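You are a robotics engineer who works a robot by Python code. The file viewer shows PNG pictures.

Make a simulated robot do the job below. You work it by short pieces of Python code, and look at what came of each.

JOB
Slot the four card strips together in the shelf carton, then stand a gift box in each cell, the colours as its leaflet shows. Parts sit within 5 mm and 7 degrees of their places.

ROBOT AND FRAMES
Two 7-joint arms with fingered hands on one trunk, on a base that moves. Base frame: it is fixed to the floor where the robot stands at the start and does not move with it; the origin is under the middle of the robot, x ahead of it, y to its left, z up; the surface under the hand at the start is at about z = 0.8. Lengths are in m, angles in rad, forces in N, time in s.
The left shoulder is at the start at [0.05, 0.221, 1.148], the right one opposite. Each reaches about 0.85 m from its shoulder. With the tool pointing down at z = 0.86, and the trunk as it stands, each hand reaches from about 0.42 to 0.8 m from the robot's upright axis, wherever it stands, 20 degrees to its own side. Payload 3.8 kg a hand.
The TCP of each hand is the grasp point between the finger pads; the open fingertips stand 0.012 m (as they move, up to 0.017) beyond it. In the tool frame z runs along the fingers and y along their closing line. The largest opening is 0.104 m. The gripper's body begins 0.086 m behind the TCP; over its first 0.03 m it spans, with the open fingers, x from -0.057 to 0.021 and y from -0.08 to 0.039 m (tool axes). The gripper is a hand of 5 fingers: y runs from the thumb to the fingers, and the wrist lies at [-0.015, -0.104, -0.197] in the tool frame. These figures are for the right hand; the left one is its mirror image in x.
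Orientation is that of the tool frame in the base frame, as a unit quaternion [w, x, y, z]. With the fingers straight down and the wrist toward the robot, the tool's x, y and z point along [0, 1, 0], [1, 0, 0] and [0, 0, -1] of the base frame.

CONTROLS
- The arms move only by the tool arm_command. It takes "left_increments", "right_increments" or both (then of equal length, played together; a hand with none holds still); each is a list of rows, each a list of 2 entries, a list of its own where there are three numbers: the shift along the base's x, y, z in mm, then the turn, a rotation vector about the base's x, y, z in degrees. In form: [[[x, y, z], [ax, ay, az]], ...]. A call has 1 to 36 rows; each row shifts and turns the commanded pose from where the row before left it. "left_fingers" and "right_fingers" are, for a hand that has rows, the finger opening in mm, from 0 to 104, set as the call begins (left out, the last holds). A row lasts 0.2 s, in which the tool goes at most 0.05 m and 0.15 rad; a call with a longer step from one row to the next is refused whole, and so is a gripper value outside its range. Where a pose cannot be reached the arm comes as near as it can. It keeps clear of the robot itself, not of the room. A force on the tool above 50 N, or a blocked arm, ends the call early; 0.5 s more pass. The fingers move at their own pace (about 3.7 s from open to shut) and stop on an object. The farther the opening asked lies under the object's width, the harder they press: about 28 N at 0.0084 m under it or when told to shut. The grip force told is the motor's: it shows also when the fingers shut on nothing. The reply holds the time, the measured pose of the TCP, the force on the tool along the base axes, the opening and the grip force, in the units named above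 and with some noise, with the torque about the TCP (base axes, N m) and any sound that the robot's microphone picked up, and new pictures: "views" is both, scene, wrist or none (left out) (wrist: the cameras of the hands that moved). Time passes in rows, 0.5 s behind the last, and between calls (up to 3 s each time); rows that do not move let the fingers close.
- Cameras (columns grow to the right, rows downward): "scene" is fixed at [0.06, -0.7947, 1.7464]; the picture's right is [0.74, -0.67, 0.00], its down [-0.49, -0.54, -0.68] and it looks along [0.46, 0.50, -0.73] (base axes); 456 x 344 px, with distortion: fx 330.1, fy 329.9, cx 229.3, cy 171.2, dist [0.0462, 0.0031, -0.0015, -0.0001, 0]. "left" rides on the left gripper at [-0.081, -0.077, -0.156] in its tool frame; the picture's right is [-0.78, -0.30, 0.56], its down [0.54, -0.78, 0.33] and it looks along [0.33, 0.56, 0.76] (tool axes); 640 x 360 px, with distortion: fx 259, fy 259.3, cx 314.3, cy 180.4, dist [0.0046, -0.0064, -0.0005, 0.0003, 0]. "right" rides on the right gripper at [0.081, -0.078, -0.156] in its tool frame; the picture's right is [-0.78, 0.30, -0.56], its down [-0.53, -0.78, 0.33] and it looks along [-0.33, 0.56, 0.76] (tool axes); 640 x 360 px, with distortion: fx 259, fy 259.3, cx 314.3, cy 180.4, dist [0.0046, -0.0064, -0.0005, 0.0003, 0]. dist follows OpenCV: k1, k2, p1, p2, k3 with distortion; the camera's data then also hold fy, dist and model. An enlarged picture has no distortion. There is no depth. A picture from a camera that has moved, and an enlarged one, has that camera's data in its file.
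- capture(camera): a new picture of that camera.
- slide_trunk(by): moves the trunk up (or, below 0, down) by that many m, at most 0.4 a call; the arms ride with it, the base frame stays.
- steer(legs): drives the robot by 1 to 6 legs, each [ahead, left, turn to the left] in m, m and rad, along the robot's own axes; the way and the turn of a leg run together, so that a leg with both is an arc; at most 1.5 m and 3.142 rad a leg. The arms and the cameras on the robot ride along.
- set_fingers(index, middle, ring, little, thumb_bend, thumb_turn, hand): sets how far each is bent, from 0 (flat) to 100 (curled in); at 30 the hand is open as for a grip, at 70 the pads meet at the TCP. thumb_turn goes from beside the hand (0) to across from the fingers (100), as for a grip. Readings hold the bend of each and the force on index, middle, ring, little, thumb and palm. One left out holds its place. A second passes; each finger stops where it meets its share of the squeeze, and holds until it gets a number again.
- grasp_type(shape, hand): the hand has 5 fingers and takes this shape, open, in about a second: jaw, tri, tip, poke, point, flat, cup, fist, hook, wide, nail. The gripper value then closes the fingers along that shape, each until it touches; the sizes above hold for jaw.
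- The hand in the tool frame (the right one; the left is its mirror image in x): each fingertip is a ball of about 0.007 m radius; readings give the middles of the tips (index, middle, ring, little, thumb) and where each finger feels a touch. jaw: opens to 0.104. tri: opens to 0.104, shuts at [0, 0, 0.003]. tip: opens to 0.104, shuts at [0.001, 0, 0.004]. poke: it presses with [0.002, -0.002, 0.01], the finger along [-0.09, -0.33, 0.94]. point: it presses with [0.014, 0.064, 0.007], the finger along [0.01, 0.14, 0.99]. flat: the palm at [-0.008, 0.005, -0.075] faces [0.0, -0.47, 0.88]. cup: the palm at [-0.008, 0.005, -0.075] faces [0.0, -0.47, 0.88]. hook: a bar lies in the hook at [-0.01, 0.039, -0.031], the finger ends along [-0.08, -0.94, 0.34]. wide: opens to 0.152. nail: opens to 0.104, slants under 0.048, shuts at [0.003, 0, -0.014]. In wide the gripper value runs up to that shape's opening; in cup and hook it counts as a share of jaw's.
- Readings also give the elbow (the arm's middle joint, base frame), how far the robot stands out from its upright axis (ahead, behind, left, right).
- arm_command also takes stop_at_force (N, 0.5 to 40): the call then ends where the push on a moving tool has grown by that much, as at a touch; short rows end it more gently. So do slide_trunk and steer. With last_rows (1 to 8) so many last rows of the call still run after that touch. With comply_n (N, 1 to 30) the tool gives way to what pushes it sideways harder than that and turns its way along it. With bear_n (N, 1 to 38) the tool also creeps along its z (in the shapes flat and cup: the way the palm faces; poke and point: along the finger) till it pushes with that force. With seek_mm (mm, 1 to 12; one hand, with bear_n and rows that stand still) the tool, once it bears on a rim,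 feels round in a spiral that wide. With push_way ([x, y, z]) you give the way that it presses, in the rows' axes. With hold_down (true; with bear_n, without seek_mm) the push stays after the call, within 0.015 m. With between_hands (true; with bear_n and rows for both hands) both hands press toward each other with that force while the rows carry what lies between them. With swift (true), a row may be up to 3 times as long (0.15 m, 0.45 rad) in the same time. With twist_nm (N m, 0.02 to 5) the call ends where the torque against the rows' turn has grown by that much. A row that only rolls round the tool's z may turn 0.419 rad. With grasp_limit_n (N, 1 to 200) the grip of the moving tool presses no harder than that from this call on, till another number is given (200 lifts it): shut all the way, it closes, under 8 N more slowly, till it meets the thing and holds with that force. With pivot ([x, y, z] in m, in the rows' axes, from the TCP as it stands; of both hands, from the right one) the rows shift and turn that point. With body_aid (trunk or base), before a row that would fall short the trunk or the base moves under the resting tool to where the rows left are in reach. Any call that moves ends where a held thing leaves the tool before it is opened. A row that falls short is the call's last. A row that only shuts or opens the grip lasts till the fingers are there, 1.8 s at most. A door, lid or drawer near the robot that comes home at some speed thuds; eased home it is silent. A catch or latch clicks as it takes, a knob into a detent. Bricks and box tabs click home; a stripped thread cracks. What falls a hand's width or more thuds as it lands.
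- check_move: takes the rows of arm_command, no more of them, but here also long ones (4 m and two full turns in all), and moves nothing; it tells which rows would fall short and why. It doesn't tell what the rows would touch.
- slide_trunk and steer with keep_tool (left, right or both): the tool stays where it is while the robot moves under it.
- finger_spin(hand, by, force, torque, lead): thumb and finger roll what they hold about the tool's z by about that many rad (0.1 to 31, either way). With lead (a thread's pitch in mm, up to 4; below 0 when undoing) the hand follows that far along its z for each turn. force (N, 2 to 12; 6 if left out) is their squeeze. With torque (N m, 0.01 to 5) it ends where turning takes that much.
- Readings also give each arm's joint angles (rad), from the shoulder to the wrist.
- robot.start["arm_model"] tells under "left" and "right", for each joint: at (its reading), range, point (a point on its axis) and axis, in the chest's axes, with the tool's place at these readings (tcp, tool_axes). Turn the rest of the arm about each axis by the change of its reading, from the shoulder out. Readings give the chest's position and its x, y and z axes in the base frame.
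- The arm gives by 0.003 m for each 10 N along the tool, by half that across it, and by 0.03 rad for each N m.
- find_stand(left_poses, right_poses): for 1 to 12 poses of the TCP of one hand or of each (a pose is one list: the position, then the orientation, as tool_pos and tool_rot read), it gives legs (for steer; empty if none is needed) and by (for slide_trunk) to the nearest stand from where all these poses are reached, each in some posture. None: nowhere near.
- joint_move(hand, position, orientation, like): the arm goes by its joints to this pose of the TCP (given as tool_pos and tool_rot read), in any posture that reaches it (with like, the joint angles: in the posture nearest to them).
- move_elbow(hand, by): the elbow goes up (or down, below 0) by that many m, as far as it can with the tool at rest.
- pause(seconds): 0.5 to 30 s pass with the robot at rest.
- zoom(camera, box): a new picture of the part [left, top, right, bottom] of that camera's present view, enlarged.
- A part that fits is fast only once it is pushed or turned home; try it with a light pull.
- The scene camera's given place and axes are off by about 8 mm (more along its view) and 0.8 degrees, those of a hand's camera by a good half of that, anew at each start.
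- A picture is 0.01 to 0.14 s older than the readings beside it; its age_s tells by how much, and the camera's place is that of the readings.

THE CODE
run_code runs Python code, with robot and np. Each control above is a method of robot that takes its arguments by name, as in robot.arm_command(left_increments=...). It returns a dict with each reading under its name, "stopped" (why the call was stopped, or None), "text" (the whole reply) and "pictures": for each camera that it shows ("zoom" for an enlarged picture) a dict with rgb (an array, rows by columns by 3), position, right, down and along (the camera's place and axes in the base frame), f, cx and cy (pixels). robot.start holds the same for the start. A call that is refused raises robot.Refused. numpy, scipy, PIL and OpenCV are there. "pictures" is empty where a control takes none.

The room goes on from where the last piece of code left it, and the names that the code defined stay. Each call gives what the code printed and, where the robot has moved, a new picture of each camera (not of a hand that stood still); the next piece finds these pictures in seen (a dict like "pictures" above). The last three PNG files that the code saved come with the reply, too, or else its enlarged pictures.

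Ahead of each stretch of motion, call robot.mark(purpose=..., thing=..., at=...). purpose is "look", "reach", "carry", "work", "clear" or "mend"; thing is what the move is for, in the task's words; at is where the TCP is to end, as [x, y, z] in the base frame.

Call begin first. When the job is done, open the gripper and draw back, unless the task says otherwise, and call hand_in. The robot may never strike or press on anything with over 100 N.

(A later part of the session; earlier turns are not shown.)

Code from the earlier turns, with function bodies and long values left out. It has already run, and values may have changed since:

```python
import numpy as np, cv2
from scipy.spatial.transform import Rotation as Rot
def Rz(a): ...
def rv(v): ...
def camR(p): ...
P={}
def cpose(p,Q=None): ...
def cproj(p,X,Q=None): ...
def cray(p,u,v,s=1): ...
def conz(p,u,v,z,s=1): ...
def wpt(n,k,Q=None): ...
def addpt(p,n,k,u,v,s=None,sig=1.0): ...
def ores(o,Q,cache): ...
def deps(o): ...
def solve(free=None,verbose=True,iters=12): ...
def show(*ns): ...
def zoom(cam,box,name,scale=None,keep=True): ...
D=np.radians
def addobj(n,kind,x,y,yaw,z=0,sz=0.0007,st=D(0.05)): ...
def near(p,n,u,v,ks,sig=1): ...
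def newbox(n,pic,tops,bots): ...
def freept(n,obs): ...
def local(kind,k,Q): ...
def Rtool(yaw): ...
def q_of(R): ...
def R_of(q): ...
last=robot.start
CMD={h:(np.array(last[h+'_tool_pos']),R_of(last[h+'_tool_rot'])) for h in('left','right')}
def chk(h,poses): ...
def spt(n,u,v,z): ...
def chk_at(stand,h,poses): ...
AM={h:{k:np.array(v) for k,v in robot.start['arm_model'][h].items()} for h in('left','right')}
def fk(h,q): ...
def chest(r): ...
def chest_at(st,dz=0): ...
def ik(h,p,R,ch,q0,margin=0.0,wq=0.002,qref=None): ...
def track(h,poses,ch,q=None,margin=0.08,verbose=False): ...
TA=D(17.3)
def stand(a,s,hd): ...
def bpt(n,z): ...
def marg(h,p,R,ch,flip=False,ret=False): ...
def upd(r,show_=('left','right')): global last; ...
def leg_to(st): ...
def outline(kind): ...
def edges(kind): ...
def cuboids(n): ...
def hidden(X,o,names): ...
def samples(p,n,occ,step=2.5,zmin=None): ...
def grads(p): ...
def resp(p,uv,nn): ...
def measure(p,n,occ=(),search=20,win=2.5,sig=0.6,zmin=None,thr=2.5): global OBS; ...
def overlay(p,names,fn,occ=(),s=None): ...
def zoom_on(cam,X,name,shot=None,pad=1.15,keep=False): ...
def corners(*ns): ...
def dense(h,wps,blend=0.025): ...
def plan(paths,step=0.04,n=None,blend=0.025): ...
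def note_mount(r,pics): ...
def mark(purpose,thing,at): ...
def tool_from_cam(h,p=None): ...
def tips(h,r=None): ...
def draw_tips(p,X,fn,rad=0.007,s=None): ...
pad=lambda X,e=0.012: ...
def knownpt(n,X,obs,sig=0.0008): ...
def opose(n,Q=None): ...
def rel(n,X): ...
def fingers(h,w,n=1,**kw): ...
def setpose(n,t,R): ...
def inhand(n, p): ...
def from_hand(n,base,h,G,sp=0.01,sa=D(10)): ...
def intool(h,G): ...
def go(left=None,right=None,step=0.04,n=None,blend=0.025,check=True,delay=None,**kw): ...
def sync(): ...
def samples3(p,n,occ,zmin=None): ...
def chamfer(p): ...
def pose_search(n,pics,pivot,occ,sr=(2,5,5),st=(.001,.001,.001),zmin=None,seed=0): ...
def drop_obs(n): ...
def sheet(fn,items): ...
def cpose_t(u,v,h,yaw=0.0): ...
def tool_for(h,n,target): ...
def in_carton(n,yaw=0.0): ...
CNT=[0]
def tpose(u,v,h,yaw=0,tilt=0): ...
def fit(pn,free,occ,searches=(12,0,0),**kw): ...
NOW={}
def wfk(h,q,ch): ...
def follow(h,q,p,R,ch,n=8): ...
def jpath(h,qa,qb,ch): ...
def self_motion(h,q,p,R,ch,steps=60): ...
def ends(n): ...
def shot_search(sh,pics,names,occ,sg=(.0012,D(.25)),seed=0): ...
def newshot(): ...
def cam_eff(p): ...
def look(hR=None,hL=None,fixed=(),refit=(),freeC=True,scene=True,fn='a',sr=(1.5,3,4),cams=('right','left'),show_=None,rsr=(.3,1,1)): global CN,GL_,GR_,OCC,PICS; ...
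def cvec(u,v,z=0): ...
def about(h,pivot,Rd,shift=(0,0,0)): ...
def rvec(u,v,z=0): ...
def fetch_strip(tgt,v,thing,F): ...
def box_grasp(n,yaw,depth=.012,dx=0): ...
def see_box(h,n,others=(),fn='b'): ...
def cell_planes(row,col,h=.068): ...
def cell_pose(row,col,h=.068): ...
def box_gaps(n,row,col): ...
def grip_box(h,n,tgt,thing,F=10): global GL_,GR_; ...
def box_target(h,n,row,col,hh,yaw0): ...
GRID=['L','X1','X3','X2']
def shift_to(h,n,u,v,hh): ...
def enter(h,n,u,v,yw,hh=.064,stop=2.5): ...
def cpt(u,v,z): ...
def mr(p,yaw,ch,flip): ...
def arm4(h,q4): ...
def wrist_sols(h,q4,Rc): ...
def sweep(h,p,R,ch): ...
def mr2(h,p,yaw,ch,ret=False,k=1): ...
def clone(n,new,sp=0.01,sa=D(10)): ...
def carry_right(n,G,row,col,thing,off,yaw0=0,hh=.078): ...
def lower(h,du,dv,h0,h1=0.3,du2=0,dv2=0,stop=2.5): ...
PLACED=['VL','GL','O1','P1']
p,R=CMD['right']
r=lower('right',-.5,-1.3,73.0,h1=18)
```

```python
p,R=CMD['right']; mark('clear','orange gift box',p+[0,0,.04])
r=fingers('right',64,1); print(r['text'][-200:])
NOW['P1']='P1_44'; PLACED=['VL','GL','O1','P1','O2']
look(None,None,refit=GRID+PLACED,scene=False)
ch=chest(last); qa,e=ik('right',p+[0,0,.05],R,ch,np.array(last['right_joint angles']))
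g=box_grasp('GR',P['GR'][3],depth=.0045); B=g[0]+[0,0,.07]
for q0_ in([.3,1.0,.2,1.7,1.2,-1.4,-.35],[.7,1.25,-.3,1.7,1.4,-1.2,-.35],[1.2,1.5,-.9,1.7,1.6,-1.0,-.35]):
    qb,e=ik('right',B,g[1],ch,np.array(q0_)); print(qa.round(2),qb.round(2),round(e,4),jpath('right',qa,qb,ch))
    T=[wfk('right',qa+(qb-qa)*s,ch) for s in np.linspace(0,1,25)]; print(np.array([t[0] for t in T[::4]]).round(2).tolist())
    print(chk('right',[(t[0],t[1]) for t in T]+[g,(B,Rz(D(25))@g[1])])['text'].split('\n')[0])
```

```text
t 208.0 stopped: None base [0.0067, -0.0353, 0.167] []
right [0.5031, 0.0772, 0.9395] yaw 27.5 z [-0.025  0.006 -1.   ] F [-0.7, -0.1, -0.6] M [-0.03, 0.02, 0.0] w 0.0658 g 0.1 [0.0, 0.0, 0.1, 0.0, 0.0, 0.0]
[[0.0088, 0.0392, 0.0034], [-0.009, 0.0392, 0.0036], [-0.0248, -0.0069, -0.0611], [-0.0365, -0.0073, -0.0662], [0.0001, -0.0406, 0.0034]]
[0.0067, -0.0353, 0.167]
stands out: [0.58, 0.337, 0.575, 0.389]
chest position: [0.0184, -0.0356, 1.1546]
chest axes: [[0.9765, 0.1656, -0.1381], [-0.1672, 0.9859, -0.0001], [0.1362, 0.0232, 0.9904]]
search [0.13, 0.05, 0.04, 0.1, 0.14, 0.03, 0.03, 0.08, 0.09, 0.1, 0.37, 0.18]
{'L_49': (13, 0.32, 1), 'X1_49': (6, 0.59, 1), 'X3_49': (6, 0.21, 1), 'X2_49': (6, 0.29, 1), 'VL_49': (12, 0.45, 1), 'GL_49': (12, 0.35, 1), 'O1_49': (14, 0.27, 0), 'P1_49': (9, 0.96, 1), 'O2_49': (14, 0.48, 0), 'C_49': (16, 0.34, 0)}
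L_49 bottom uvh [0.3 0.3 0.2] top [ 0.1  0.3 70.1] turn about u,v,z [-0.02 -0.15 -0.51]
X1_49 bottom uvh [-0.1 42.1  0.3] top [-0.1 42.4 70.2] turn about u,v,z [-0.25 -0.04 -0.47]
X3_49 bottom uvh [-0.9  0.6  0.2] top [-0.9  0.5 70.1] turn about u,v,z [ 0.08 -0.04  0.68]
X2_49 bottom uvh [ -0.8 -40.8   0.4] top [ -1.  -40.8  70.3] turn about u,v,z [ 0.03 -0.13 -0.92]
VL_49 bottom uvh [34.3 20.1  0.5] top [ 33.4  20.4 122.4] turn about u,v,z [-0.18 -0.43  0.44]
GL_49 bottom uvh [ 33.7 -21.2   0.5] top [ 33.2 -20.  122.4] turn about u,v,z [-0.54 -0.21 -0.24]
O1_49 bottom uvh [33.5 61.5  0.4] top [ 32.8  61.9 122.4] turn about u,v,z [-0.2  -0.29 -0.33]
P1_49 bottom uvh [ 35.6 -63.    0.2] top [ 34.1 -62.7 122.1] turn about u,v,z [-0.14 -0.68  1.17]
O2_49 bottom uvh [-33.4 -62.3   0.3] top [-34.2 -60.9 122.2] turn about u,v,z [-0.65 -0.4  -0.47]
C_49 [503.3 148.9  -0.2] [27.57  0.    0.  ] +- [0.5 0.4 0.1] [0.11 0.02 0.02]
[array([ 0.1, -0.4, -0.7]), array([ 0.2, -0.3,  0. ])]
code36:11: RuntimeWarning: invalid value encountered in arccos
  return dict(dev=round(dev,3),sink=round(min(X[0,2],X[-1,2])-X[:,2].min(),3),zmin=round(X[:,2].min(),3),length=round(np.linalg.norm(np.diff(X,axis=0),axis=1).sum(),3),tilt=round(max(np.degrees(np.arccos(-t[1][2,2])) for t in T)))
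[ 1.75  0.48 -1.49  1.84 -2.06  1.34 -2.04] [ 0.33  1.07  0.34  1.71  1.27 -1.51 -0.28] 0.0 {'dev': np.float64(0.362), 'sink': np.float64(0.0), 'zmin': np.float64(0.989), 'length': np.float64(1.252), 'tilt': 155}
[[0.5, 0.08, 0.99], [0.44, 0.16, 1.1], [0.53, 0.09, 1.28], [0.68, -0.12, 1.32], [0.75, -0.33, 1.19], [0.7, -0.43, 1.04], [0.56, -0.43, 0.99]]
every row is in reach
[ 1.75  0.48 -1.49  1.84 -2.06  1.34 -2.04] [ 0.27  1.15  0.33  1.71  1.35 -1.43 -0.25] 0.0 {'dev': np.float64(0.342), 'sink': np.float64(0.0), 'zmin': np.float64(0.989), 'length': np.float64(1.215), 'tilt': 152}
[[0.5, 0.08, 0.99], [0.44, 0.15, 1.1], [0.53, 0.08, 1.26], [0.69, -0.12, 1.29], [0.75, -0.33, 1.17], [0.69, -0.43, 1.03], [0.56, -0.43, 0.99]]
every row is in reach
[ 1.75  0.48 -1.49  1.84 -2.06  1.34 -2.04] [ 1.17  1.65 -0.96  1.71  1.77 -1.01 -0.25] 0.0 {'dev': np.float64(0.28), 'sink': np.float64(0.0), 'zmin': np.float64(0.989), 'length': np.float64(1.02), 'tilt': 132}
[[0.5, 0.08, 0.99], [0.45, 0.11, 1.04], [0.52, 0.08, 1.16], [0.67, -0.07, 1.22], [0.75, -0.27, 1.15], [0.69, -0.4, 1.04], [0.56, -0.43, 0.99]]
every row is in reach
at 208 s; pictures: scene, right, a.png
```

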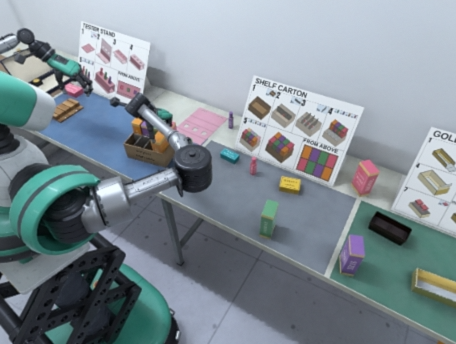

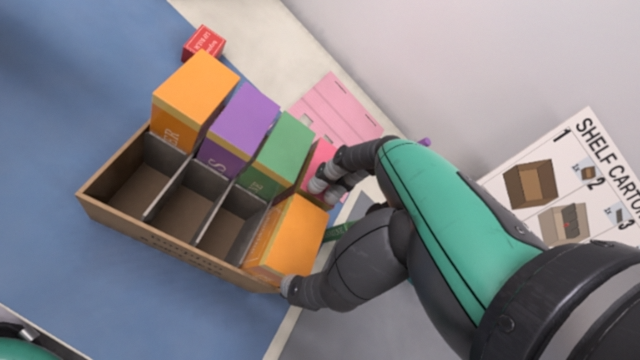

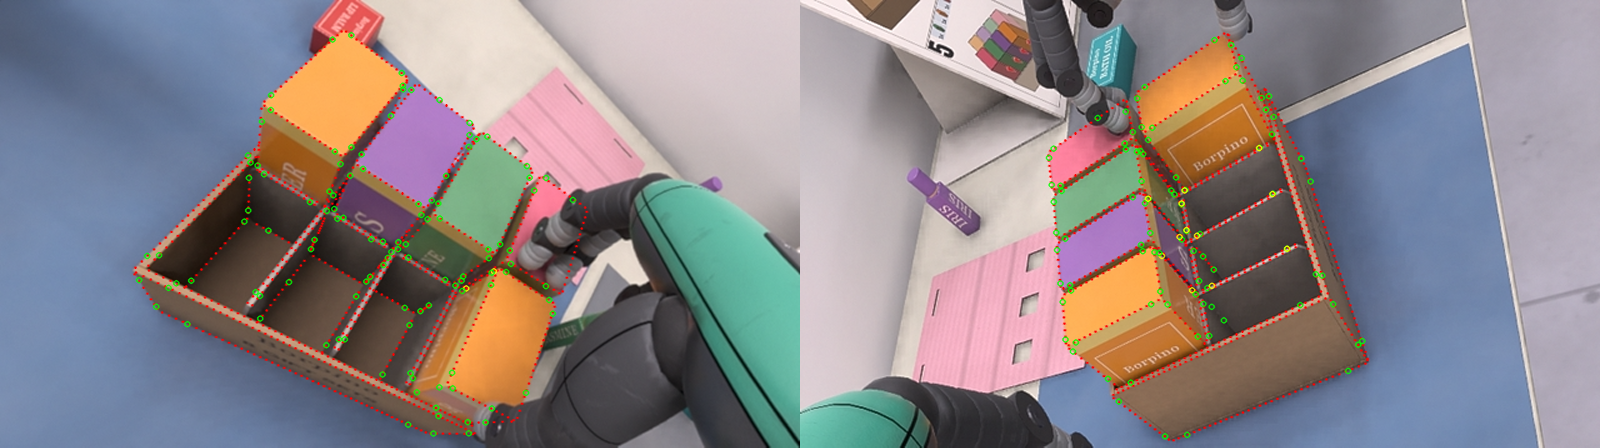

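```python
import time
ch=chest(last); q0=np.array(last['right_joint angles']); p0,R0=CMD['right']
qa,e=ik('right',p0+[0,0,.05],R0,ch,q0); print(qa.round(2),e)
g=box_grasp('GR',P['GR'][3],depth=.005); print(g[0],np.degrees(P['GR'][3]))
HP=np.array([[x,y,z] for x in(-.058,.024) for y in(-.068,.074) for z in(-.129,.011)]+[[.081+dx,-.078+dy,-.156] for dx in(-.025,.025) for dy in(-.025,.025)]+[[-.015,-.104,-.197]])
LP=CMD['left'][0]+(HP*[-1,1,1])@CMD['left'][1].T
for qq in([0.33,1.07,0.34,1.71,1.27,-1.51,-0.28],[0.27,1.15,0.33,1.71,1.35,-1.43,-0.25],[0.6,1.35,-0.2,1.71,1.5,-1.25,-0.25]):
    qb,e=ik('right',g[0]+[0,0,.07],g[1],ch,np.array(qq)); print('qb',qb.round(2),e,jpath('right',qa,qb,ch))
    for s in np.linspace(0,1,11):
        a,b,pts=wfk('right',qa+(qb-qa)*s,ch); X=a+HP@b.T
        print(round(s,1),a.round(3),'z',b[:,2].round(2),'minz',X[:,2].min().round(3),'dL',np.linalg.norm(X[:,None]-LP[None],axis=2).min().round(2),'amax',(X[:,0]*np.cos(TA)+X[:,1]*np.sin(TA)).max().round(3),'el',pts[3].round(2))
print(np.degrees(TA))
```

```text
[ 1.75  0.48 -1.49  1.84 -2.06  1.34 -2.04] 3.6626803847062502e-06
[ 0.5641 -0.4268  0.9189] 25.760151253350063
qb [ 0.33  1.07  0.34  1.71  1.27 -1.51 -0.28] 1.3284279925471258e-07 {'dev': np.float64(0.361), 'sink': np.float64(0.0), 'zmin': np.float64(0.989), 'length': np.float64(1.251), 'tilt': 155}
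0.0 [0.504 0.079 0.992] z [-0.02  0.   -1.  ] minz 0.979 dL 0.17 amax 0.591 el [ 0.38 -0.31  1.16]
0.1 [0.451 0.141 1.038] z [-0.42  0.48 -0.77] minz 0.98 dL 0.16 amax 0.578 el [ 0.38 -0.33  1.13]
0.2 [0.446 0.161 1.141] z [-0.57  0.8  -0.2 ] minz 1.058 dL 0.15 amax 0.587 el [ 0.37 -0.35  1.1 ]
0.3 [0.499 0.119 1.25 ] z [-0.38  0.81  0.44] minz 1.113 dL 0.18 amax 0.601 el [ 0.35 -0.36  1.07]
0.4 [0.591 0.019 1.318] z [0.05 0.52 0.85] minz 1.16 dL 0.3 amax 0.64 el [ 0.33 -0.39  1.05]
0.5 [ 0.683 -0.117  1.317] z [0.51 0.07 0.86] minz 1.157 dL 0.41 amax 0.685 el [ 0.31 -0.41  1.03]
0.6 [ 0.742 -0.252  1.254] z [ 0.79 -0.35  0.5 ] minz 1.089 dL 0.51 amax 0.699 el [ 0.29 -0.43  1.02]
0.7 [ 0.751 -0.357  1.159] z [ 0.83 -0.56 -0.04] minz 1.048 dL 0.61 amax 0.677 el [ 0.26 -0.45  1.01]
0.8 [ 0.715 -0.416  1.067] z [ 0.64 -0.52 -0.56] minz 1.028 dL 0.65 amax 0.635 el [ 0.24 -0.46  1.01]
0.9 [ 0.648 -0.434  1.007] z [ 0.34 -0.29 -0.89] minz 0.976 dL 0.66 amax 0.572 el [ 0.21 -0.48  1.02]
1.0 [ 0.564 -0.427  0.989] z [-0. -0. -1.] minz 0.978 dL 0.67 amax 0.493 el [ 0.19 -0.5   1.02]
qb [ 0.26  1.15  0.33  1.71  1.35 -1.43 -0.25] 2.9385200219773e-07 {'dev': np.float64(0.342), 'sink': np.float64(0.0), 'zmin': np.float64(0.989), 'length': np.float64(1.215), 'tilt': 152}
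0.0 [0.504 0.079 0.992] z [-0.02  0.   -1.  ] minz 0.979 dL 0.17 amax 0.591 el [ 0.38 -0.31  1.16]
0.1 [0.452 0.137 1.034] z [-0.43  0.48 -0.76] minz 0.974 dL 0.16 amax 0.578 el [ 0.38 -0.33  1.13]
0.2 [0.449 0.154 1.131] z [-0.57  0.8  -0.19] minz 1.047 dL 0.16 amax 0.588 el [ 0.36 -0.35  1.1 ]
0.3 [0.505 0.112 1.235] z [-0.36  0.82  0.44] minz 1.096 dL 0.18 amax 0.601 el [ 0.35 -0.37  1.07]
0.4 [0.598 0.012 1.297] z [0.08 0.54 0.84] minz 1.14 dL 0.3 amax 0.642 el [ 0.33 -0.39  1.05]
0.5 [ 0.688 -0.123  1.294] z [0.54 0.1  0.83] minz 1.136 dL 0.41 amax 0.686 el [ 0.3  -0.42  1.03]
0.6 [ 0.744 -0.257  1.232] z [ 0.82 -0.32  0.48] minz 1.071 dL 0.51 amax 0.697 el [ 0.28 -0.44  1.02]
0.7 [ 0.749 -0.362  1.142] z [ 0.84 -0.54 -0.06] minz 1.035 dL 0.61 amax 0.673 el [ 0.25 -0.46  1.02]
0.8 [ 0.711 -0.421  1.056] z [ 0.65 -0.51 -0.56] minz 1.017 dL 0.65 amax 0.63 el [ 0.22 -0.48  1.02]
0.9 [ 0.645 -0.438  1.002] z [ 0.34 -0.29 -0.89] minz 0.971 dL 0.66 amax 0.568 el [ 0.2  -0.49  1.03]
1.0 [ 0.564 -0.427  0.989] z [-0. -0. -1.] minz 0.978 dL 0.67 amax 0.493 el [ 0.18 -0.51  1.04]
qb [ 0.22  1.2   0.33  1.71  1.39 -1.39 -0.25] 3.880680799088427e-05 {'dev': np.float64(0.332), 'sink': np.float64(0.0), 'zmin': np.float64(0.989), 'length': np.float64(1.196), 'tilt': 151}
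0.0 [0.504 0.079 0.992] z [-0.02  0.   -1.  ] minz 0.979 dL 0.17 amax 0.591 el [ 0.38 -0.31  1.16]
0.1 [0.453 0.134 1.031] z [-0.43  0.48 -0.76] minz 0.971 dL 0.17 amax 0.579 el [ 0.37 -0.33  1.13]
0.2 [0.45  0.15  1.126] z [-0.57  0.8  -0.19] minz 1.041 dL 0.16 amax 0.588 el [ 0.36 -0.35  1.09]
0.3 [0.508 0.108 1.227] z [-0.35  0.82  0.44] minz 1.088 dL 0.19 amax 0.6 el [ 0.35 -0.38  1.07]
0.4 [0.601 0.008 1.286] z [0.1  0.55 0.83] minz 1.13 dL 0.3 amax 0.643 el [ 0.32 -0.4   1.05]
0.5 [ 0.691 -0.127  1.281] z [0.56 0.11 0.82] minz 1.125 dL 0.42 amax 0.686 el [ 0.3  -0.42  1.03]
0.6 [ 0.744 -0.261  1.22 ] z [ 0.83 -0.3   0.46] minz 1.061 dL 0.52 amax 0.695 el [ 0.27 -0.44  1.02]
0.7 [ 0.748 -0.366  1.132] z [ 0.85 -0.52 -0.07] minz 1.027 dL 0.62 amax 0.669 el [ 0.24 -0.46  1.02]
0.8 [ 0.709 -0.425  1.05 ] z [ 0.65 -0.5  -0.57] minz 1.011 dL 0.66 amax 0.627 el [ 0.22 -0.48  1.03]
0.9 [ 0.643 -0.441  0.999] z [ 0.34 -0.29 -0.89] minz 0.969 dL 0.66 amax 0.566 el [ 0.19 -0.5   1.04]
1.0 [ 0.564 -0.427  0.989] z [-0. -0. -1.] minz 0.978 dL 0.67 amax 0.493 el [ 0.18 -0.51  1.05]
17.3
at 208 s; pictures: none, as the robot has not moved
```

```python
qb,e=ik('right',g[0]+[0,0,.07],g[1],ch,np.array([0.27,1.15,0.33,1.71,1.35,-1.43,-0.25]))
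print(mr2('right',cpt(-.033,.021,.125) if False else np.array([.463,.153,.925]),D(27.5),ch,True))
T=[(p0+[0,0,z],R0) for z in np.linspace(0,.05,11)[:-1]]
a0,b0,_=wfk('right',qa,ch); a1,b1,_=wfk('right',qb,ch)
for s in np.linspace(0,1,401):
    a,b,_=wfk('right',qa+(qb-qa)*s,ch); T.append((a,b))
T+=[(g[0]+[0,0,z],g[1]) for z in np.linspace(.07,.033,9)[1:]]
def cost(T): return np.r_[0,np.cumsum([max(np.linalg.norm(T[i+1][0]-T[i][0])/.040,Rot.from_matrix(T[i+1][1]@T[i][1].T).magnitude()/.135) for i in range(len(T)-1)])]
def at_cost(T,c,x):
    i=min(np.searchsorted(c,x,side='right')-1,len(T)-2); f=(x-c[i])/max(c[i+1]-c[i],1e-12)
    return T[i][0]+f*(T[i+1][0]-T[i][0]), rv(f*Rot.from_matrix(T[i+1][1]@T[i][1].T).as_rotvec())@T[i][1]
def rows_of(Ps): return [[[float(x) for x in (Ps[i+1][0]-Ps[i][0])*1000],[float(x) for x in np.degrees(Rot.from_matrix(Ps[i+1][1]@Ps[i][1].T).as_rotvec())]] for i in range(len(Ps)-1)]
c=cost(T); m=int(np.ceil(c[-1]+1.6)); w=np.minimum(np.minimum(np.arange(1,m+1),np.arange(m,0,-1))/2.5,1); xs=np.r_[0,np.cumsum(w)]/w.sum()*c[-1]
PS=[at_cost(T,c,x) for x in xs]; ROWS=rows_of(PS); print(m,max(np.linalg.norm(r[0]) for r in ROWS),max(np.linalg.norm(r[1]) for r in ROWS))
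K=min(36,int(m*.72)); print(K,PS[K][0])
t=robot.check_move(right_increments=ROWS[:K])['text']; print(t)
assert 'every row is in reach' in t
mark('reach','green gift box',g[0])
r=upd(robot.arm_command(right_increments=ROWS[:K]),['right']); print(r['right_joint angles']); CMD['right']=PS[K]
```

```text
(0.64, array([ 1.62,  0.24, -1.56,  1.76,  0.87, -1.36,  1.27]), array([ 0.39, -0.24,  1.12]))
51 33.05927295771694 7.62698482286216
36 [ 0.7529 -0.332   1.1726]
every row is in reach
right fingertips at the last pose, as now bent (base frame): [[0.775, -0.3, 1.165], [0.773, -0.3, 1.183], [0.692, -0.308, 1.189], [0.685, -0.306, 1.199], [0.734, -0.369, 1.17]]
t 215.7 stopped: None base [0.0067, -0.0353, 0.167] []
right [0.7513, -0.333, 1.1732] yaw 60.7 z [ 0.862 -0.491  0.124] F [0.3, -1.1, -0.2] M [0.01, -0.02, -0.02] w 0.0657 g 0.0 [0.0, 0.0, 0.0, 0.0, 0.1, 0.1]
[0.96, 1.157, -0.635, 1.761, 0.003, -0.483, -0.374]
at 216 s; pictures: scene, right
```

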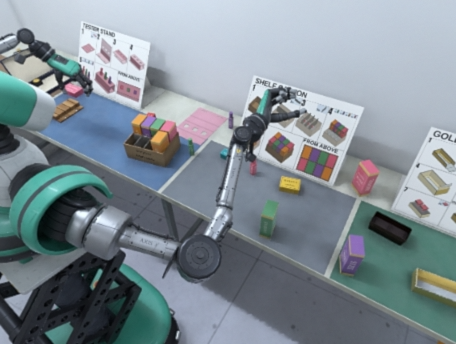

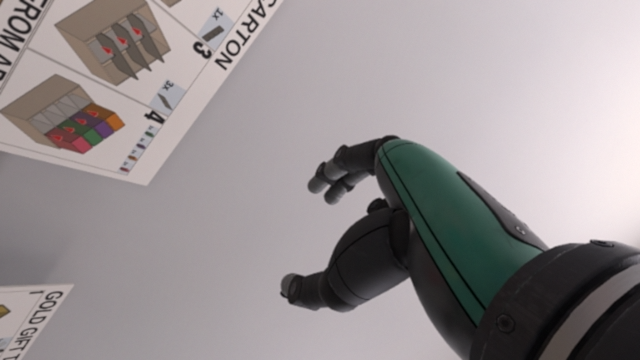

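```python
t=robot.check_move(right_increments=ROWS[K:])['text']; print(t)
assert 'every row is in reach' in t
r=upd(robot.arm_command(right_increments=ROWS[K:],right_fingers=77),['right']); print(r['right_joint angles'],r['right_elbow'] if 'right_elbow' in r else ''); CMD['right']=PS[-1]
note_mount(r,{'right':robot.capture(camera='right')['pictures']['right']})
t,R=see_box('right','GR')
```

```text
every row is in reach
right fingertips at the last pose, as now bent (base frame): [[0.594, -0.402, 0.947], [0.602, -0.418, 0.947], [0.568, -0.453, 1.006], [0.571, -0.464, 1.012], [0.527, -0.444, 0.948]]
t 219.1 stopped: None base [0.0067, -0.0353, 0.167] []
right [0.5623, -0.4275, 0.9512] yaw 25.8 z [-0.003 -0.001 -1.   ] F [0.0, 0.6, 0.1] M [0.0, 0.02, 0.01] w 0.0792 g 0.1 [0.0, 0.0, 0.0, 0.0, 0.0, 0.2]
[0.794, 1.695, -0.737, 1.721, 1.831, -0.853, -0.288] [0.1479, -0.5341, 1.1759]
0.11
{'GR_50': (9, 0.32, 0)}
GR [ 563.6 -427.    -0.2] [25.76 -0.   -0.  ] +- [0.8 1.  0.4] [0.25 0.05 0.05]
GR_50 [ 563.2 -427.6   -0. ] [25.71  0.   -0.  ] +- [0.7 0.7 0.4] [0.18 0.03 0.03]
shot108 [-0.3 -0.1  0.5] [ 0.01  0.04 -0.03] +- [0.6 0.7 0.6] [0.08 0.08 0.1 ]
tcp in box [  0.1   0.6 149. ] cmd [  1.1   0.4 150. ]
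at 219 s; pictures: scene, right, b.png
```

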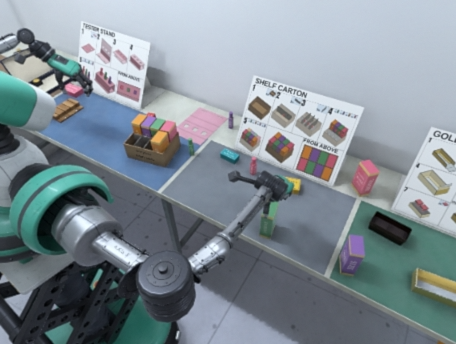

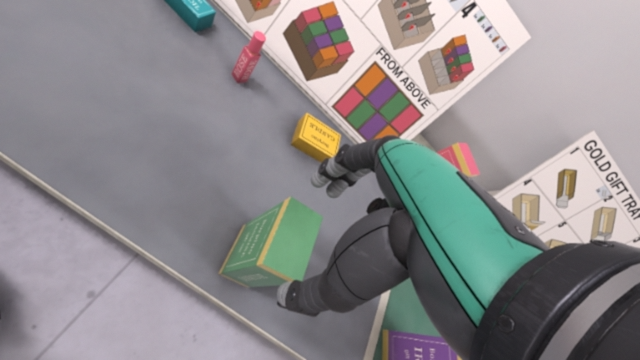

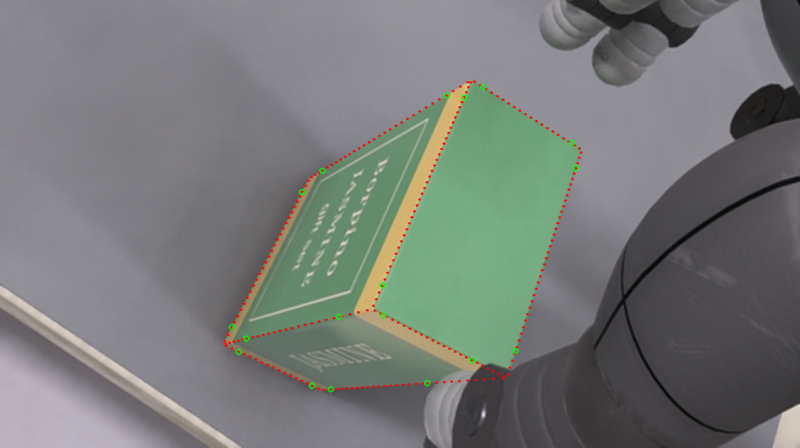

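```python
CMD['right']=(t,R)
g=box_grasp(NOW['GR'],P[NOW['GR']][3],depth=.0045)
u,v,yw=cell_pose(-1,1); tp=tpose(u,v,0,yw); print(tp[0]); Rt=Rtool(D(27.5))
print(chk('right',[g,(g[0]+[0,0,.145],g[1]),(np.r_[tp[0][:2],g[0][2]+.145],Rt),(np.r_[tp[0][:2],.925],Rt)])['text'])
print(AM['right']['range'])
```

```text
cell -1 1 [-33.   21.4] -0.03 gaps [1.5 1.7 1.6 1.6]
[0.4641 0.1526 0.8055]
every row is in reach
right fingertips at the last pose, as now bent (base frame): [[0.501, 0.181, 0.921], [0.509, 0.166, 0.921], [0.469, 0.127, 0.98], [0.473, 0.116, 0.986], [0.423, 0.131, 0.922]]
[[-1.1519  2.9671]
 [-0.4014  2.5656]
 [-2.5656  2.5656]
 [ 0.0349  2.5133]
 [-2.8623  2.8623]
 [-2.0071  2.0071]
 [-3.002   3.002 ]]
at 219 s; pictures: scene
```

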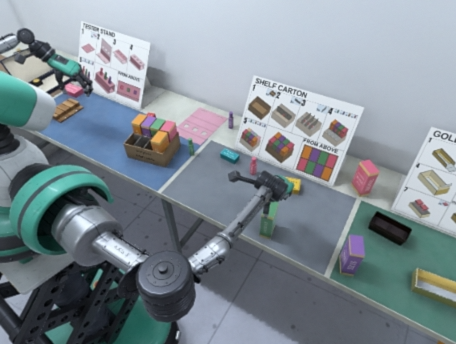

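```python
G=grip_box('right','GR',g,'green gift box')
carry_right('GR',G,-1,1,'green gift box',(-3,0))
look('GR',None,refit=GRID+PLACED,show_=[0,1,2,4],sr=(2,2,3)); cell_pose(-1,1)
```

```text
t 220.3 stopped: None base [0.0067, -0.0353, 0.167] []
right [0.5635, -0.4275, 0.9204] yaw 25.8 z [ 0.  0. -1.] F [0.0, 1.1, 0.5] M [-0.03, 0.0, 0.01] w 0.0792 g 0.0 [0.1, 0.0, 0.0, 0.0, 0.0, 0.1]
t 222.4 stopped: None base [0.0067, -0.0353, 0.167] []
right [0.5635, -0.4275, 0.92] yaw 25.8 z [-0.001 -0.002 -1.   ] F [0.0, 0.3, -0.3] M [0.01, 0.02, 0.04] w 0.0554 g 9.9 [4.6, 4.7, 0.0, 0.1, 9.3, 0.0]
[[0.0077, 0.0343, 0.0038], [-0.0089, 0.0337, 0.004], [-0.0256, -0.007, -0.0615], [-0.0361, -0.0083, -0.0668], [0.0, -0.0382, 0.0029]]
(array([   0.3,   -0.6, -116.8]), array([-0.03, -0.08, -0.04]))
cell -1 1 [-33.   21.4] -0.03 gaps [1.5 1.7 1.6 1.6]
t 227.1 stopped: None base [0.0067, -0.0353, 0.167] []
right [0.4602, 0.1524, 0.9989] yaw 27.5 z [-0.003  0.002 -1.   ] F [0.5, -0.1, 0.3] M [0.0, 0.01, -0.03] w 0.0554 g 9.7 [4.3, 4.3, 0.0, 0.0, 8.7, 0.0]
[[0.0093, 0.0334, 0.0035], [-0.0085, 0.0331, 0.0036], [-0.0255, -0.005, -0.0657], [-0.0373, -0.0064, -0.07], [0.0008, -0.0378, 0.0028]] [1.518, 0.19, -1.258, 1.761, 0.838, -1.604, 1.107]
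search [0.34, 0.11, 0.11, 0.29, 0.09, 0.06, 0.27, 0.16, 0.25, 0.43, 0.12, 0.44, 0.56]
{'GR_51': (38, 0.56, 0), 'L_51': (14, 0.41, 0), 'X1_51': (15, 0.28, 1), 'X3_51': (2, 1.98, 0), 'X2_51': (0, None, 0), 'VL_51': (18, 0.3, 1), 'GL_51': (12, 0.27, 0), 'O1_51': (21, 0.37, 0), 'P1_51': (14, 0.35, 0), 'O2_51': (13, 0.43, 0), 'C_51': (34, 0.42, 1)}
right in hand (array([  -2.6,   -2.4, -118.2]), array([-1.03, -0.  , -0.46]))
GR_51 bottom uvh [-37.7  19.5  76.5] top [-37.5  21.2 198.4] turn about u,v,z [-0.81  0.12 -0.55]
L_51 bottom uvh [0.1 0.3 0.4] top [ 0.   0.3 70.3] turn about u,v,z [ 0.04 -0.06 -0.68]
X1_51 bottom uvh [ 0.7 42.   0. ] top [ 0.9 42.2 69.9] turn about u,v,z [-0.17  0.22 -0.58]
X3_51 bottom uvh [-2.2  0.6 -0.1] top [-1.4  0.4 69.8] turn about u,v,z [ 0.12  0.59 -0.16]
X2_51 bottom uvh [ -2.3 -42.9   1.1] top [ -2.4 -46.5  70.9] turn about u,v,z [ 2.94 -0.06  1.57]
VL_51 bottom uvh [33.8 19.4  0.5] top [ 33.8  20.2 122.4] turn about u,v,z [-0.36  0.03  0.21]
GL_51 bottom uvh [ 33.1 -21.2   0.3] top [ 33.6 -20.6 122.3] turn about u,v,z [-0.3   0.21 -0.29]
O1_51 bottom uvh [33.8 61.1  0.5] top [ 33.1  61.6 122.4] turn about u,v,z [-0.23 -0.35 -0.18]
P1_51 bottom uvh [ 35.1 -62.7   0.2] top [ 34.2 -63.1 122.1] turn about u,v,z [ 0.15 -0.41  1.31]
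O2_51 bottom uvh [-33.7 -61.2   0.6] top [-34.5 -61.1 122.5] turn about u,v,z [-0.06 -0.36 -0.64]
C_51 [502.3 149.6  -0.2] [27.6   0.    0.01] +- [0.2 0.2 0.1] [0.08 0.02 0.02]
[array([ 0.3, -0.2,  0.2]), array([ 0.2,  0.5, -0.9])]
cell -1 1 [-33.   21.5] -0.36 gaps [1.6 1.6 1.6 1.5]
at 227 s; pictures: scene, right, a.png
```

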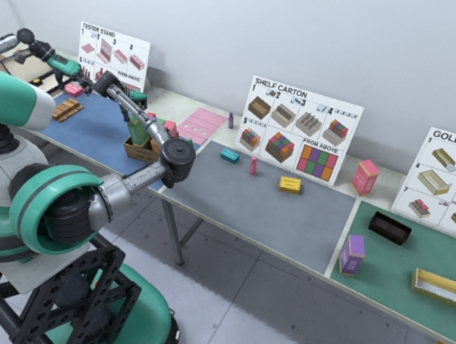

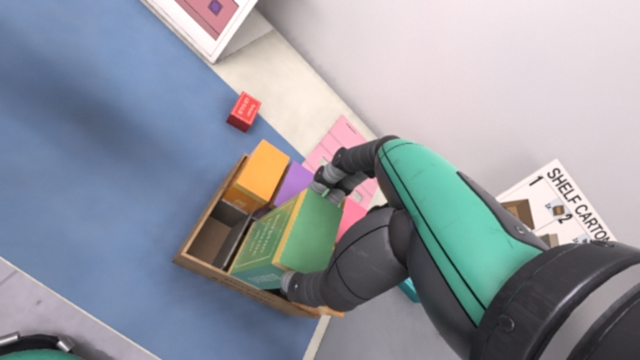

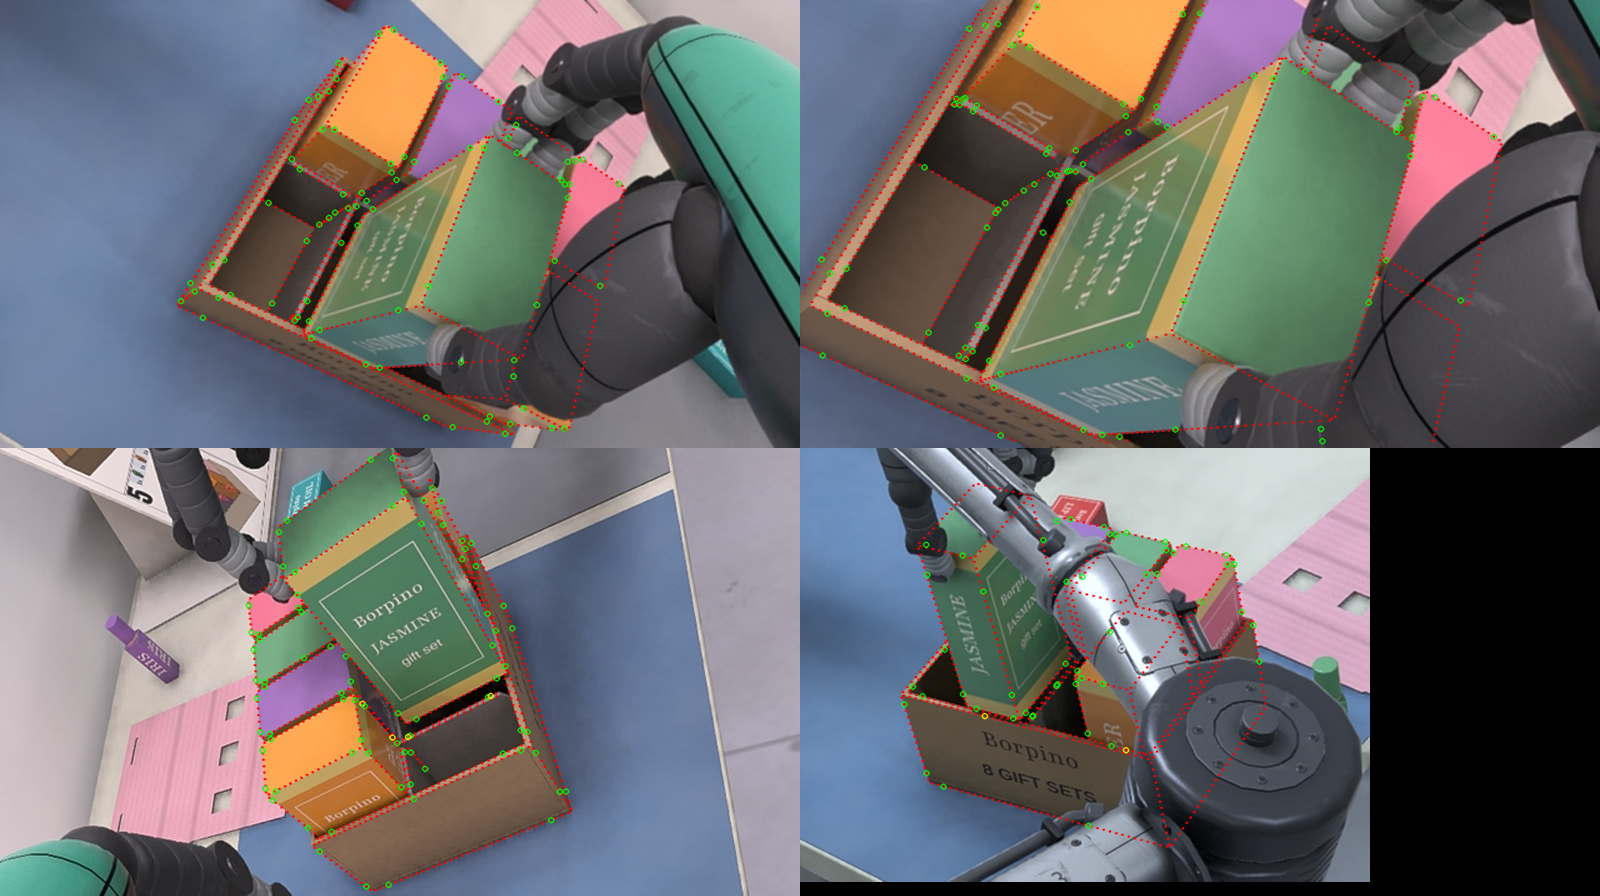

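```python
print([k for k in P if k.startswith('X2_') or k.startswith('X3_')][-8:])
def prev(b):
    ks=sorted([k for k in P if k.startswith(b+'_') and k.split('_')[-1].isdigit()],key=lambda k:int(k.split('_')[-1])); return ks[ks.index(NOW[b])-1]
for b in('X2','X3'): NOW[b]=prev(b); in_carton(NOW[b],-np.pi/2)
u,v,yw=cell_pose(-1,1)
go(right=[tool_for('right',NOW['GR'],tpose(u,v,.0738,yw))],n=3)
look('GR',None,fixed=['X2','X3'],refit=['L','X1']+PLACED,show_=[0,1,2,4],sr=(1,1,2)); box_gaps(NOW['GR'],-1,1); cell_pose(-1,1)
```

```text
['X3_47', 'X2_47', 'X3_48', 'X2_48', 'X3_49', 'X2_49', 'X3_51', 'X2_51']
X2_49 bottom uvh [ -0.2 -41.9   0.4] top [ -0.4 -42.   70.3] turn about u,v,z [ 0.03 -0.13 -0.94]
X3_49 bottom uvh [-0.2 -0.5  0.1] top [-0.3 -0.6 70. ] turn about u,v,z [ 0.08 -0.04  0.65]
cell -1 1 [-33.1  20.8] -0.17 gaps [1.5 2.2 2.1 1.6]
t 228.0 stopped: None base [0.0067, -0.0353, 0.167] []
right [0.4652, 0.1538, 0.9964] yaw 28.0 z [-0.005  0.015 -1.   ] F [0.4, 0.2, -2.3] M [0.03, -0.01, -0.01] w 0.0554 g 10.6 [4.4, 4.3, 0.0, 0.1, 8.7, 0.0]
search [0.2, 0.06, 0.06, 0.3, 0.12, 0.07, 0.25, 0.43, 0.13, 0.49, 0.55]
{'GR_52': (39, 0.88, 0), 'X2_49': (0, None, 0), 'X3_49': (1, 0.56, 0), 'L_52': (7, 0.12, 0), 'X1_52': (15, 0.33, 1), 'VL_52': (13, 0.36, 1), 'GL_52': (11, 0.22, 0), 'O1_52': (20, 0.45, 0), 'P1_52': (12, 0.34, 0), 'O2_52': (16, 0.47, 0), 'C_52': (33, 0.46, 0)}
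right in hand (array([  -2.7,   -2.4, -118.1]), array([-1.05,  0.11, -0.58]))
GR_52 bottom uvh [-32.9  20.5  73.6] top [-33.   20.9 195.6] turn about u,v,z [-0.18 -0.06 -0.1 ]
L_52 bottom uvh [ 0.4 -0.  -0.6] top [ 0.2  0.6 69.3] turn about u,v,z [-0.52 -0.18 -0.96]
X1_52 bottom uvh [ 0.9 42.   0. ] top [ 0.9 42.3 69.9] turn about u,v,z [-0.22  0.   -0.53]
VL_52 bottom uvh [34.1 19.3  0.1] top [ 33.8  20.2 122. ] turn about u,v,z [-0.42 -0.11  0.18]
GL_52 bottom uvh [ 33.8 -20.9  -0.1] top [ 33.4 -20.7 121.9] turn about u,v,z [-0.09 -0.16  0.3 ]
O1_52 bottom uvh [33.9 61.6  0.3] top [ 33.   61.7 122.2] turn about u,v,z [-0.07 -0.42 -0.22]
P1_52 bottom uvh [ 35.  -63.   -0.3] top [ 34.3 -63.2 121.6] turn about u,v,z [ 0.11 -0.33  1.45]
O2_52 bottom uvh [-34.  -61.7  -0.3] top [-34.2 -61.3 121.6] turn about u,v,z [-0.16 -0.11 -0.47]
C_52 [502.4 150.1  -0.3] [27.55  0.    0.  ] +- [0.2 0.2 0.1] [0.08 0.02 0.02]
[array([-0.1,  0.5, -0.4]), array([ 0.2,  0.7, -0.3])]
bottom h [73.6 73.7 73.6 73.7] gaps {'L': 1.5, 'X1': 2.6, 'X3': 2.2, 'wall': 1.8}
cell -1 1 [-32.9  20.7] -0.25 gaps [1.6 2.5 2.3 1.7]
at 228 s; pictures: scene, right, a.png
```

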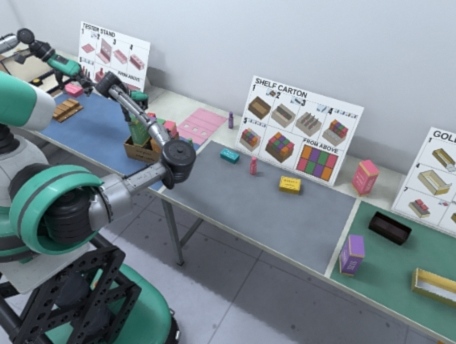

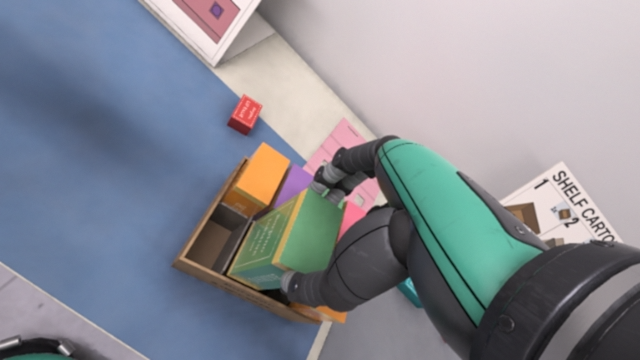

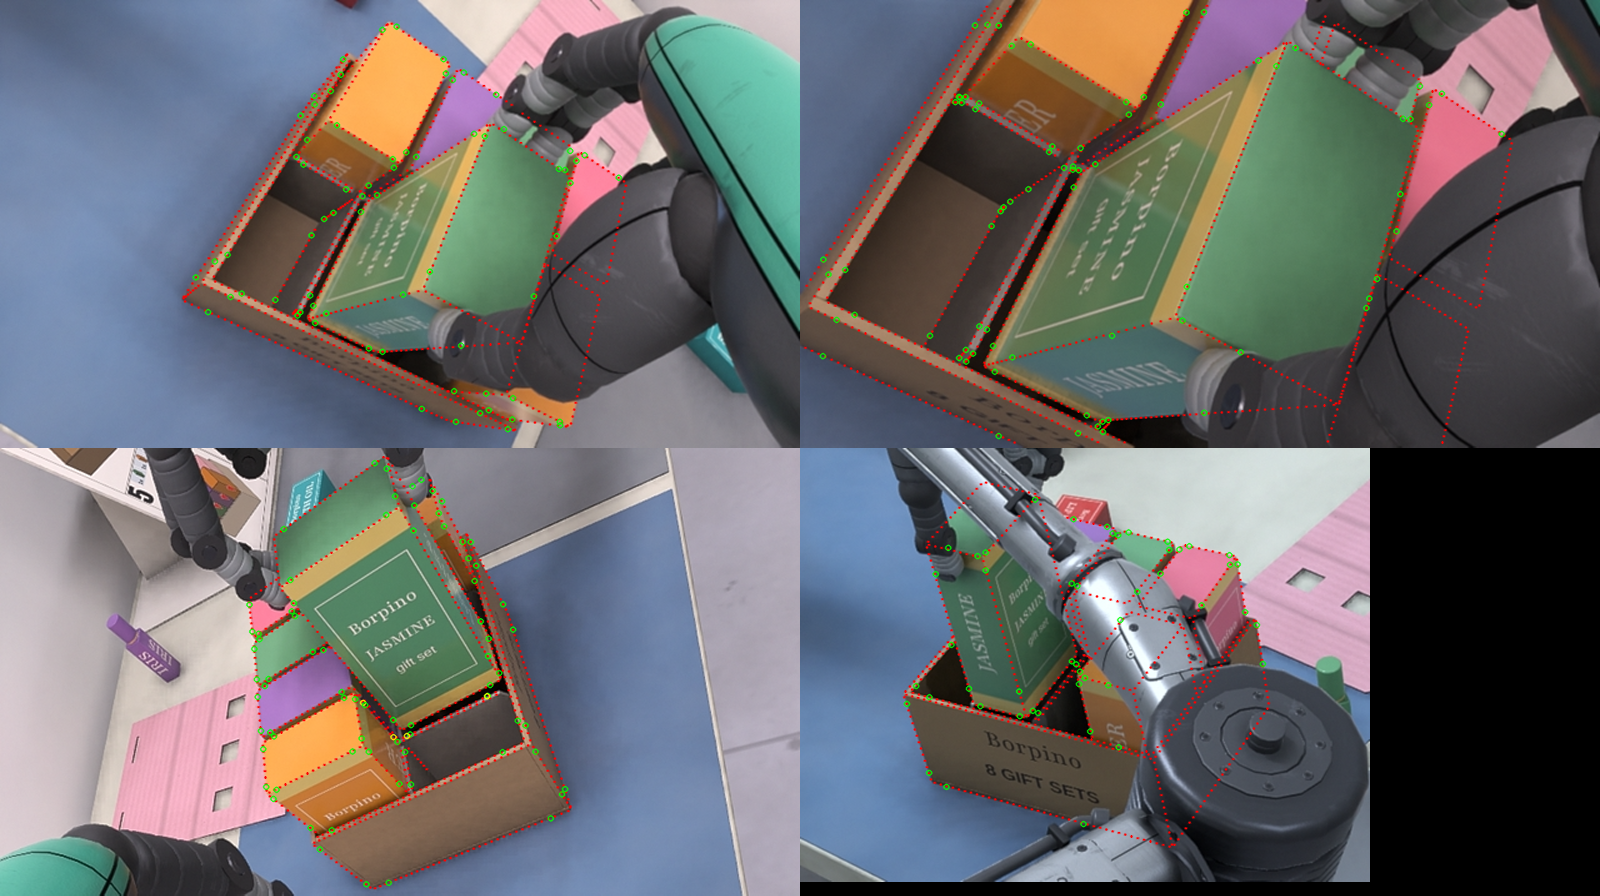

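```python
r=lower('right',0,.6,73.6,h1=17)
if r['stopped'] is None:
    mark('clear','green gift box',CMD['right'][0]+[0,0,.06]); fingers('right',64,1)
    CNT[0]+=1; m='GR_%d'%CNT[0]; clone(NOW['GR'],m,.003,D(3)); setpose(m,*tpose(-.033,.021,0,-.2)); NOW['GR']=m; PLACED.append('GR')
    look(None,None,refit=GRID+PLACED)
```

```text
t 229.7 stopped: None base [0.0067, -0.0353, 0.167] []
right [0.4659, 0.1541, 0.9883] yaw 28.0 z [-0.005  0.015 -1.   ] F [-0.8, -0.2, -0.8] M [-0.03, 0.01, -0.01] w 0.0554 g 10.0 [4.3, 4.5, 0.1, 0.0, 8.8, 0.0]
t 232.6 stopped: None base [0.0067, -0.0353, 0.167] []
right [0.4639, 0.154, 0.9417] yaw 28.0 z [-0.005  0.015 -1.   ] F [-0.1, 0.3, -0.6] M [0.01, 0.0, -0.04] w 0.0553 g 9.8 [4.3, 4.4, 0.0, 0.0, 8.8, 0.0]
t 233.7 stopped: None base [0.0067, -0.0353, 0.167] []
right [0.4642, 0.1545, 0.9415] yaw 28.0 z [-0.005  0.015 -1.   ] F [-0.2, 0.8, -0.8] M [-0.02, 0.0, 0.0] w 0.0649 g 0.0 [0.0, 0.0, 0.1, 0.0, 0.0, 0.0]
[[0.0087, 0.0391, 0.0038], [-0.0083, 0.0377, 0.0039], [-0.0248, -0.0073, -0.0604], [-0.037, -0.008, -0.0661], [0.0004, -0.0415, 0.0035]]
search [0.3, 0.14, 0.14, 0.04, 0.02, 0.52, 0.54, 0.42, 0.37, 0.29, 0.47, 0.57, 0.36]
{'L_54': (4, 0.83, 0), 'X1_54': (7, 0.18, 1), 'X3_54': (1, 0.28, 0), 'X2_54': (0, None, 0), 'VL_54': (10, 0.87, 0), 'GL_54': (11, 0.3, 0), 'O1_54': (14, 0.45, 0), 'P1_54': (10, 0.43, 0), 'O2_54': (11, 0.43, 0), 'GR_54': (16, 0.42, 0), 'C_54': (24, 0.4, 0)}
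L_54 bottom uvh [ 1.1 -0.7 -0.8] top [ 1.  -0.6 69.1] turn about u,v,z [-0.13 -0.1  -0.22]
X1_54 bottom uvh [ 0.8 42.   0.5] top [ 0.8 42.4 70.4] turn about u,v,z [-0.3  -0.01 -0.54]
X3_54 bottom uvh [-2.3 -1.3  2.3] top [-2.4 -1.4 72.2] turn about u,v,z [ 0.08 -0.05  0.15]
X2_54 bottom uvh [ -1.5 -43.3  -0.5] top [ -1.4 -42.8  69.4] turn about u,v,z [-0.41  0.05  1.83]
VL_54 bottom uvh [33.4 19.2  0.4] top [ 33.1  20.1 122.4] turn about u,v,z [-0.42 -0.13  0.64]
GL_54 bottom uvh [ 33.5 -20.2   0.5] top [ 33.2 -20.2 122.5] turn about u,v,z [-0.01 -0.14 -0.21]
O1_54 bottom uvh [33.9 60.9 -0. ] top [ 33.2  61.5 121.9] turn about u,v,z [-0.3  -0.33 -0.2 ]
P1_54 bottom uvh [ 34.7 -62.6   0.4] top [ 34.3 -62.5 122.3] turn about u,v,z [-0.06 -0.19  0.63]
O2_54 bottom uvh [-34.1 -61.2   0.3] top [-34.2 -61.  122.2] turn about u,v,z [-0.1  -0.04 -0.59]
GR_54 bottom uvh [-33.9  22.1   0.8] top [-34.2  22.  122.7] turn about u,v,z [ 0.03 -0.15  0.6 ]
C_54 [502.4 149.3  -0.2] [27.53  0.    0.  ] +- [0.2 0.2 0.1] [0.09 0.02 0.02]
[array([-0.6, -0.2, -0.6]), array([ 0.2, -0. , -0.2])]
at 234 s; pictures: scene, right, a.png
```

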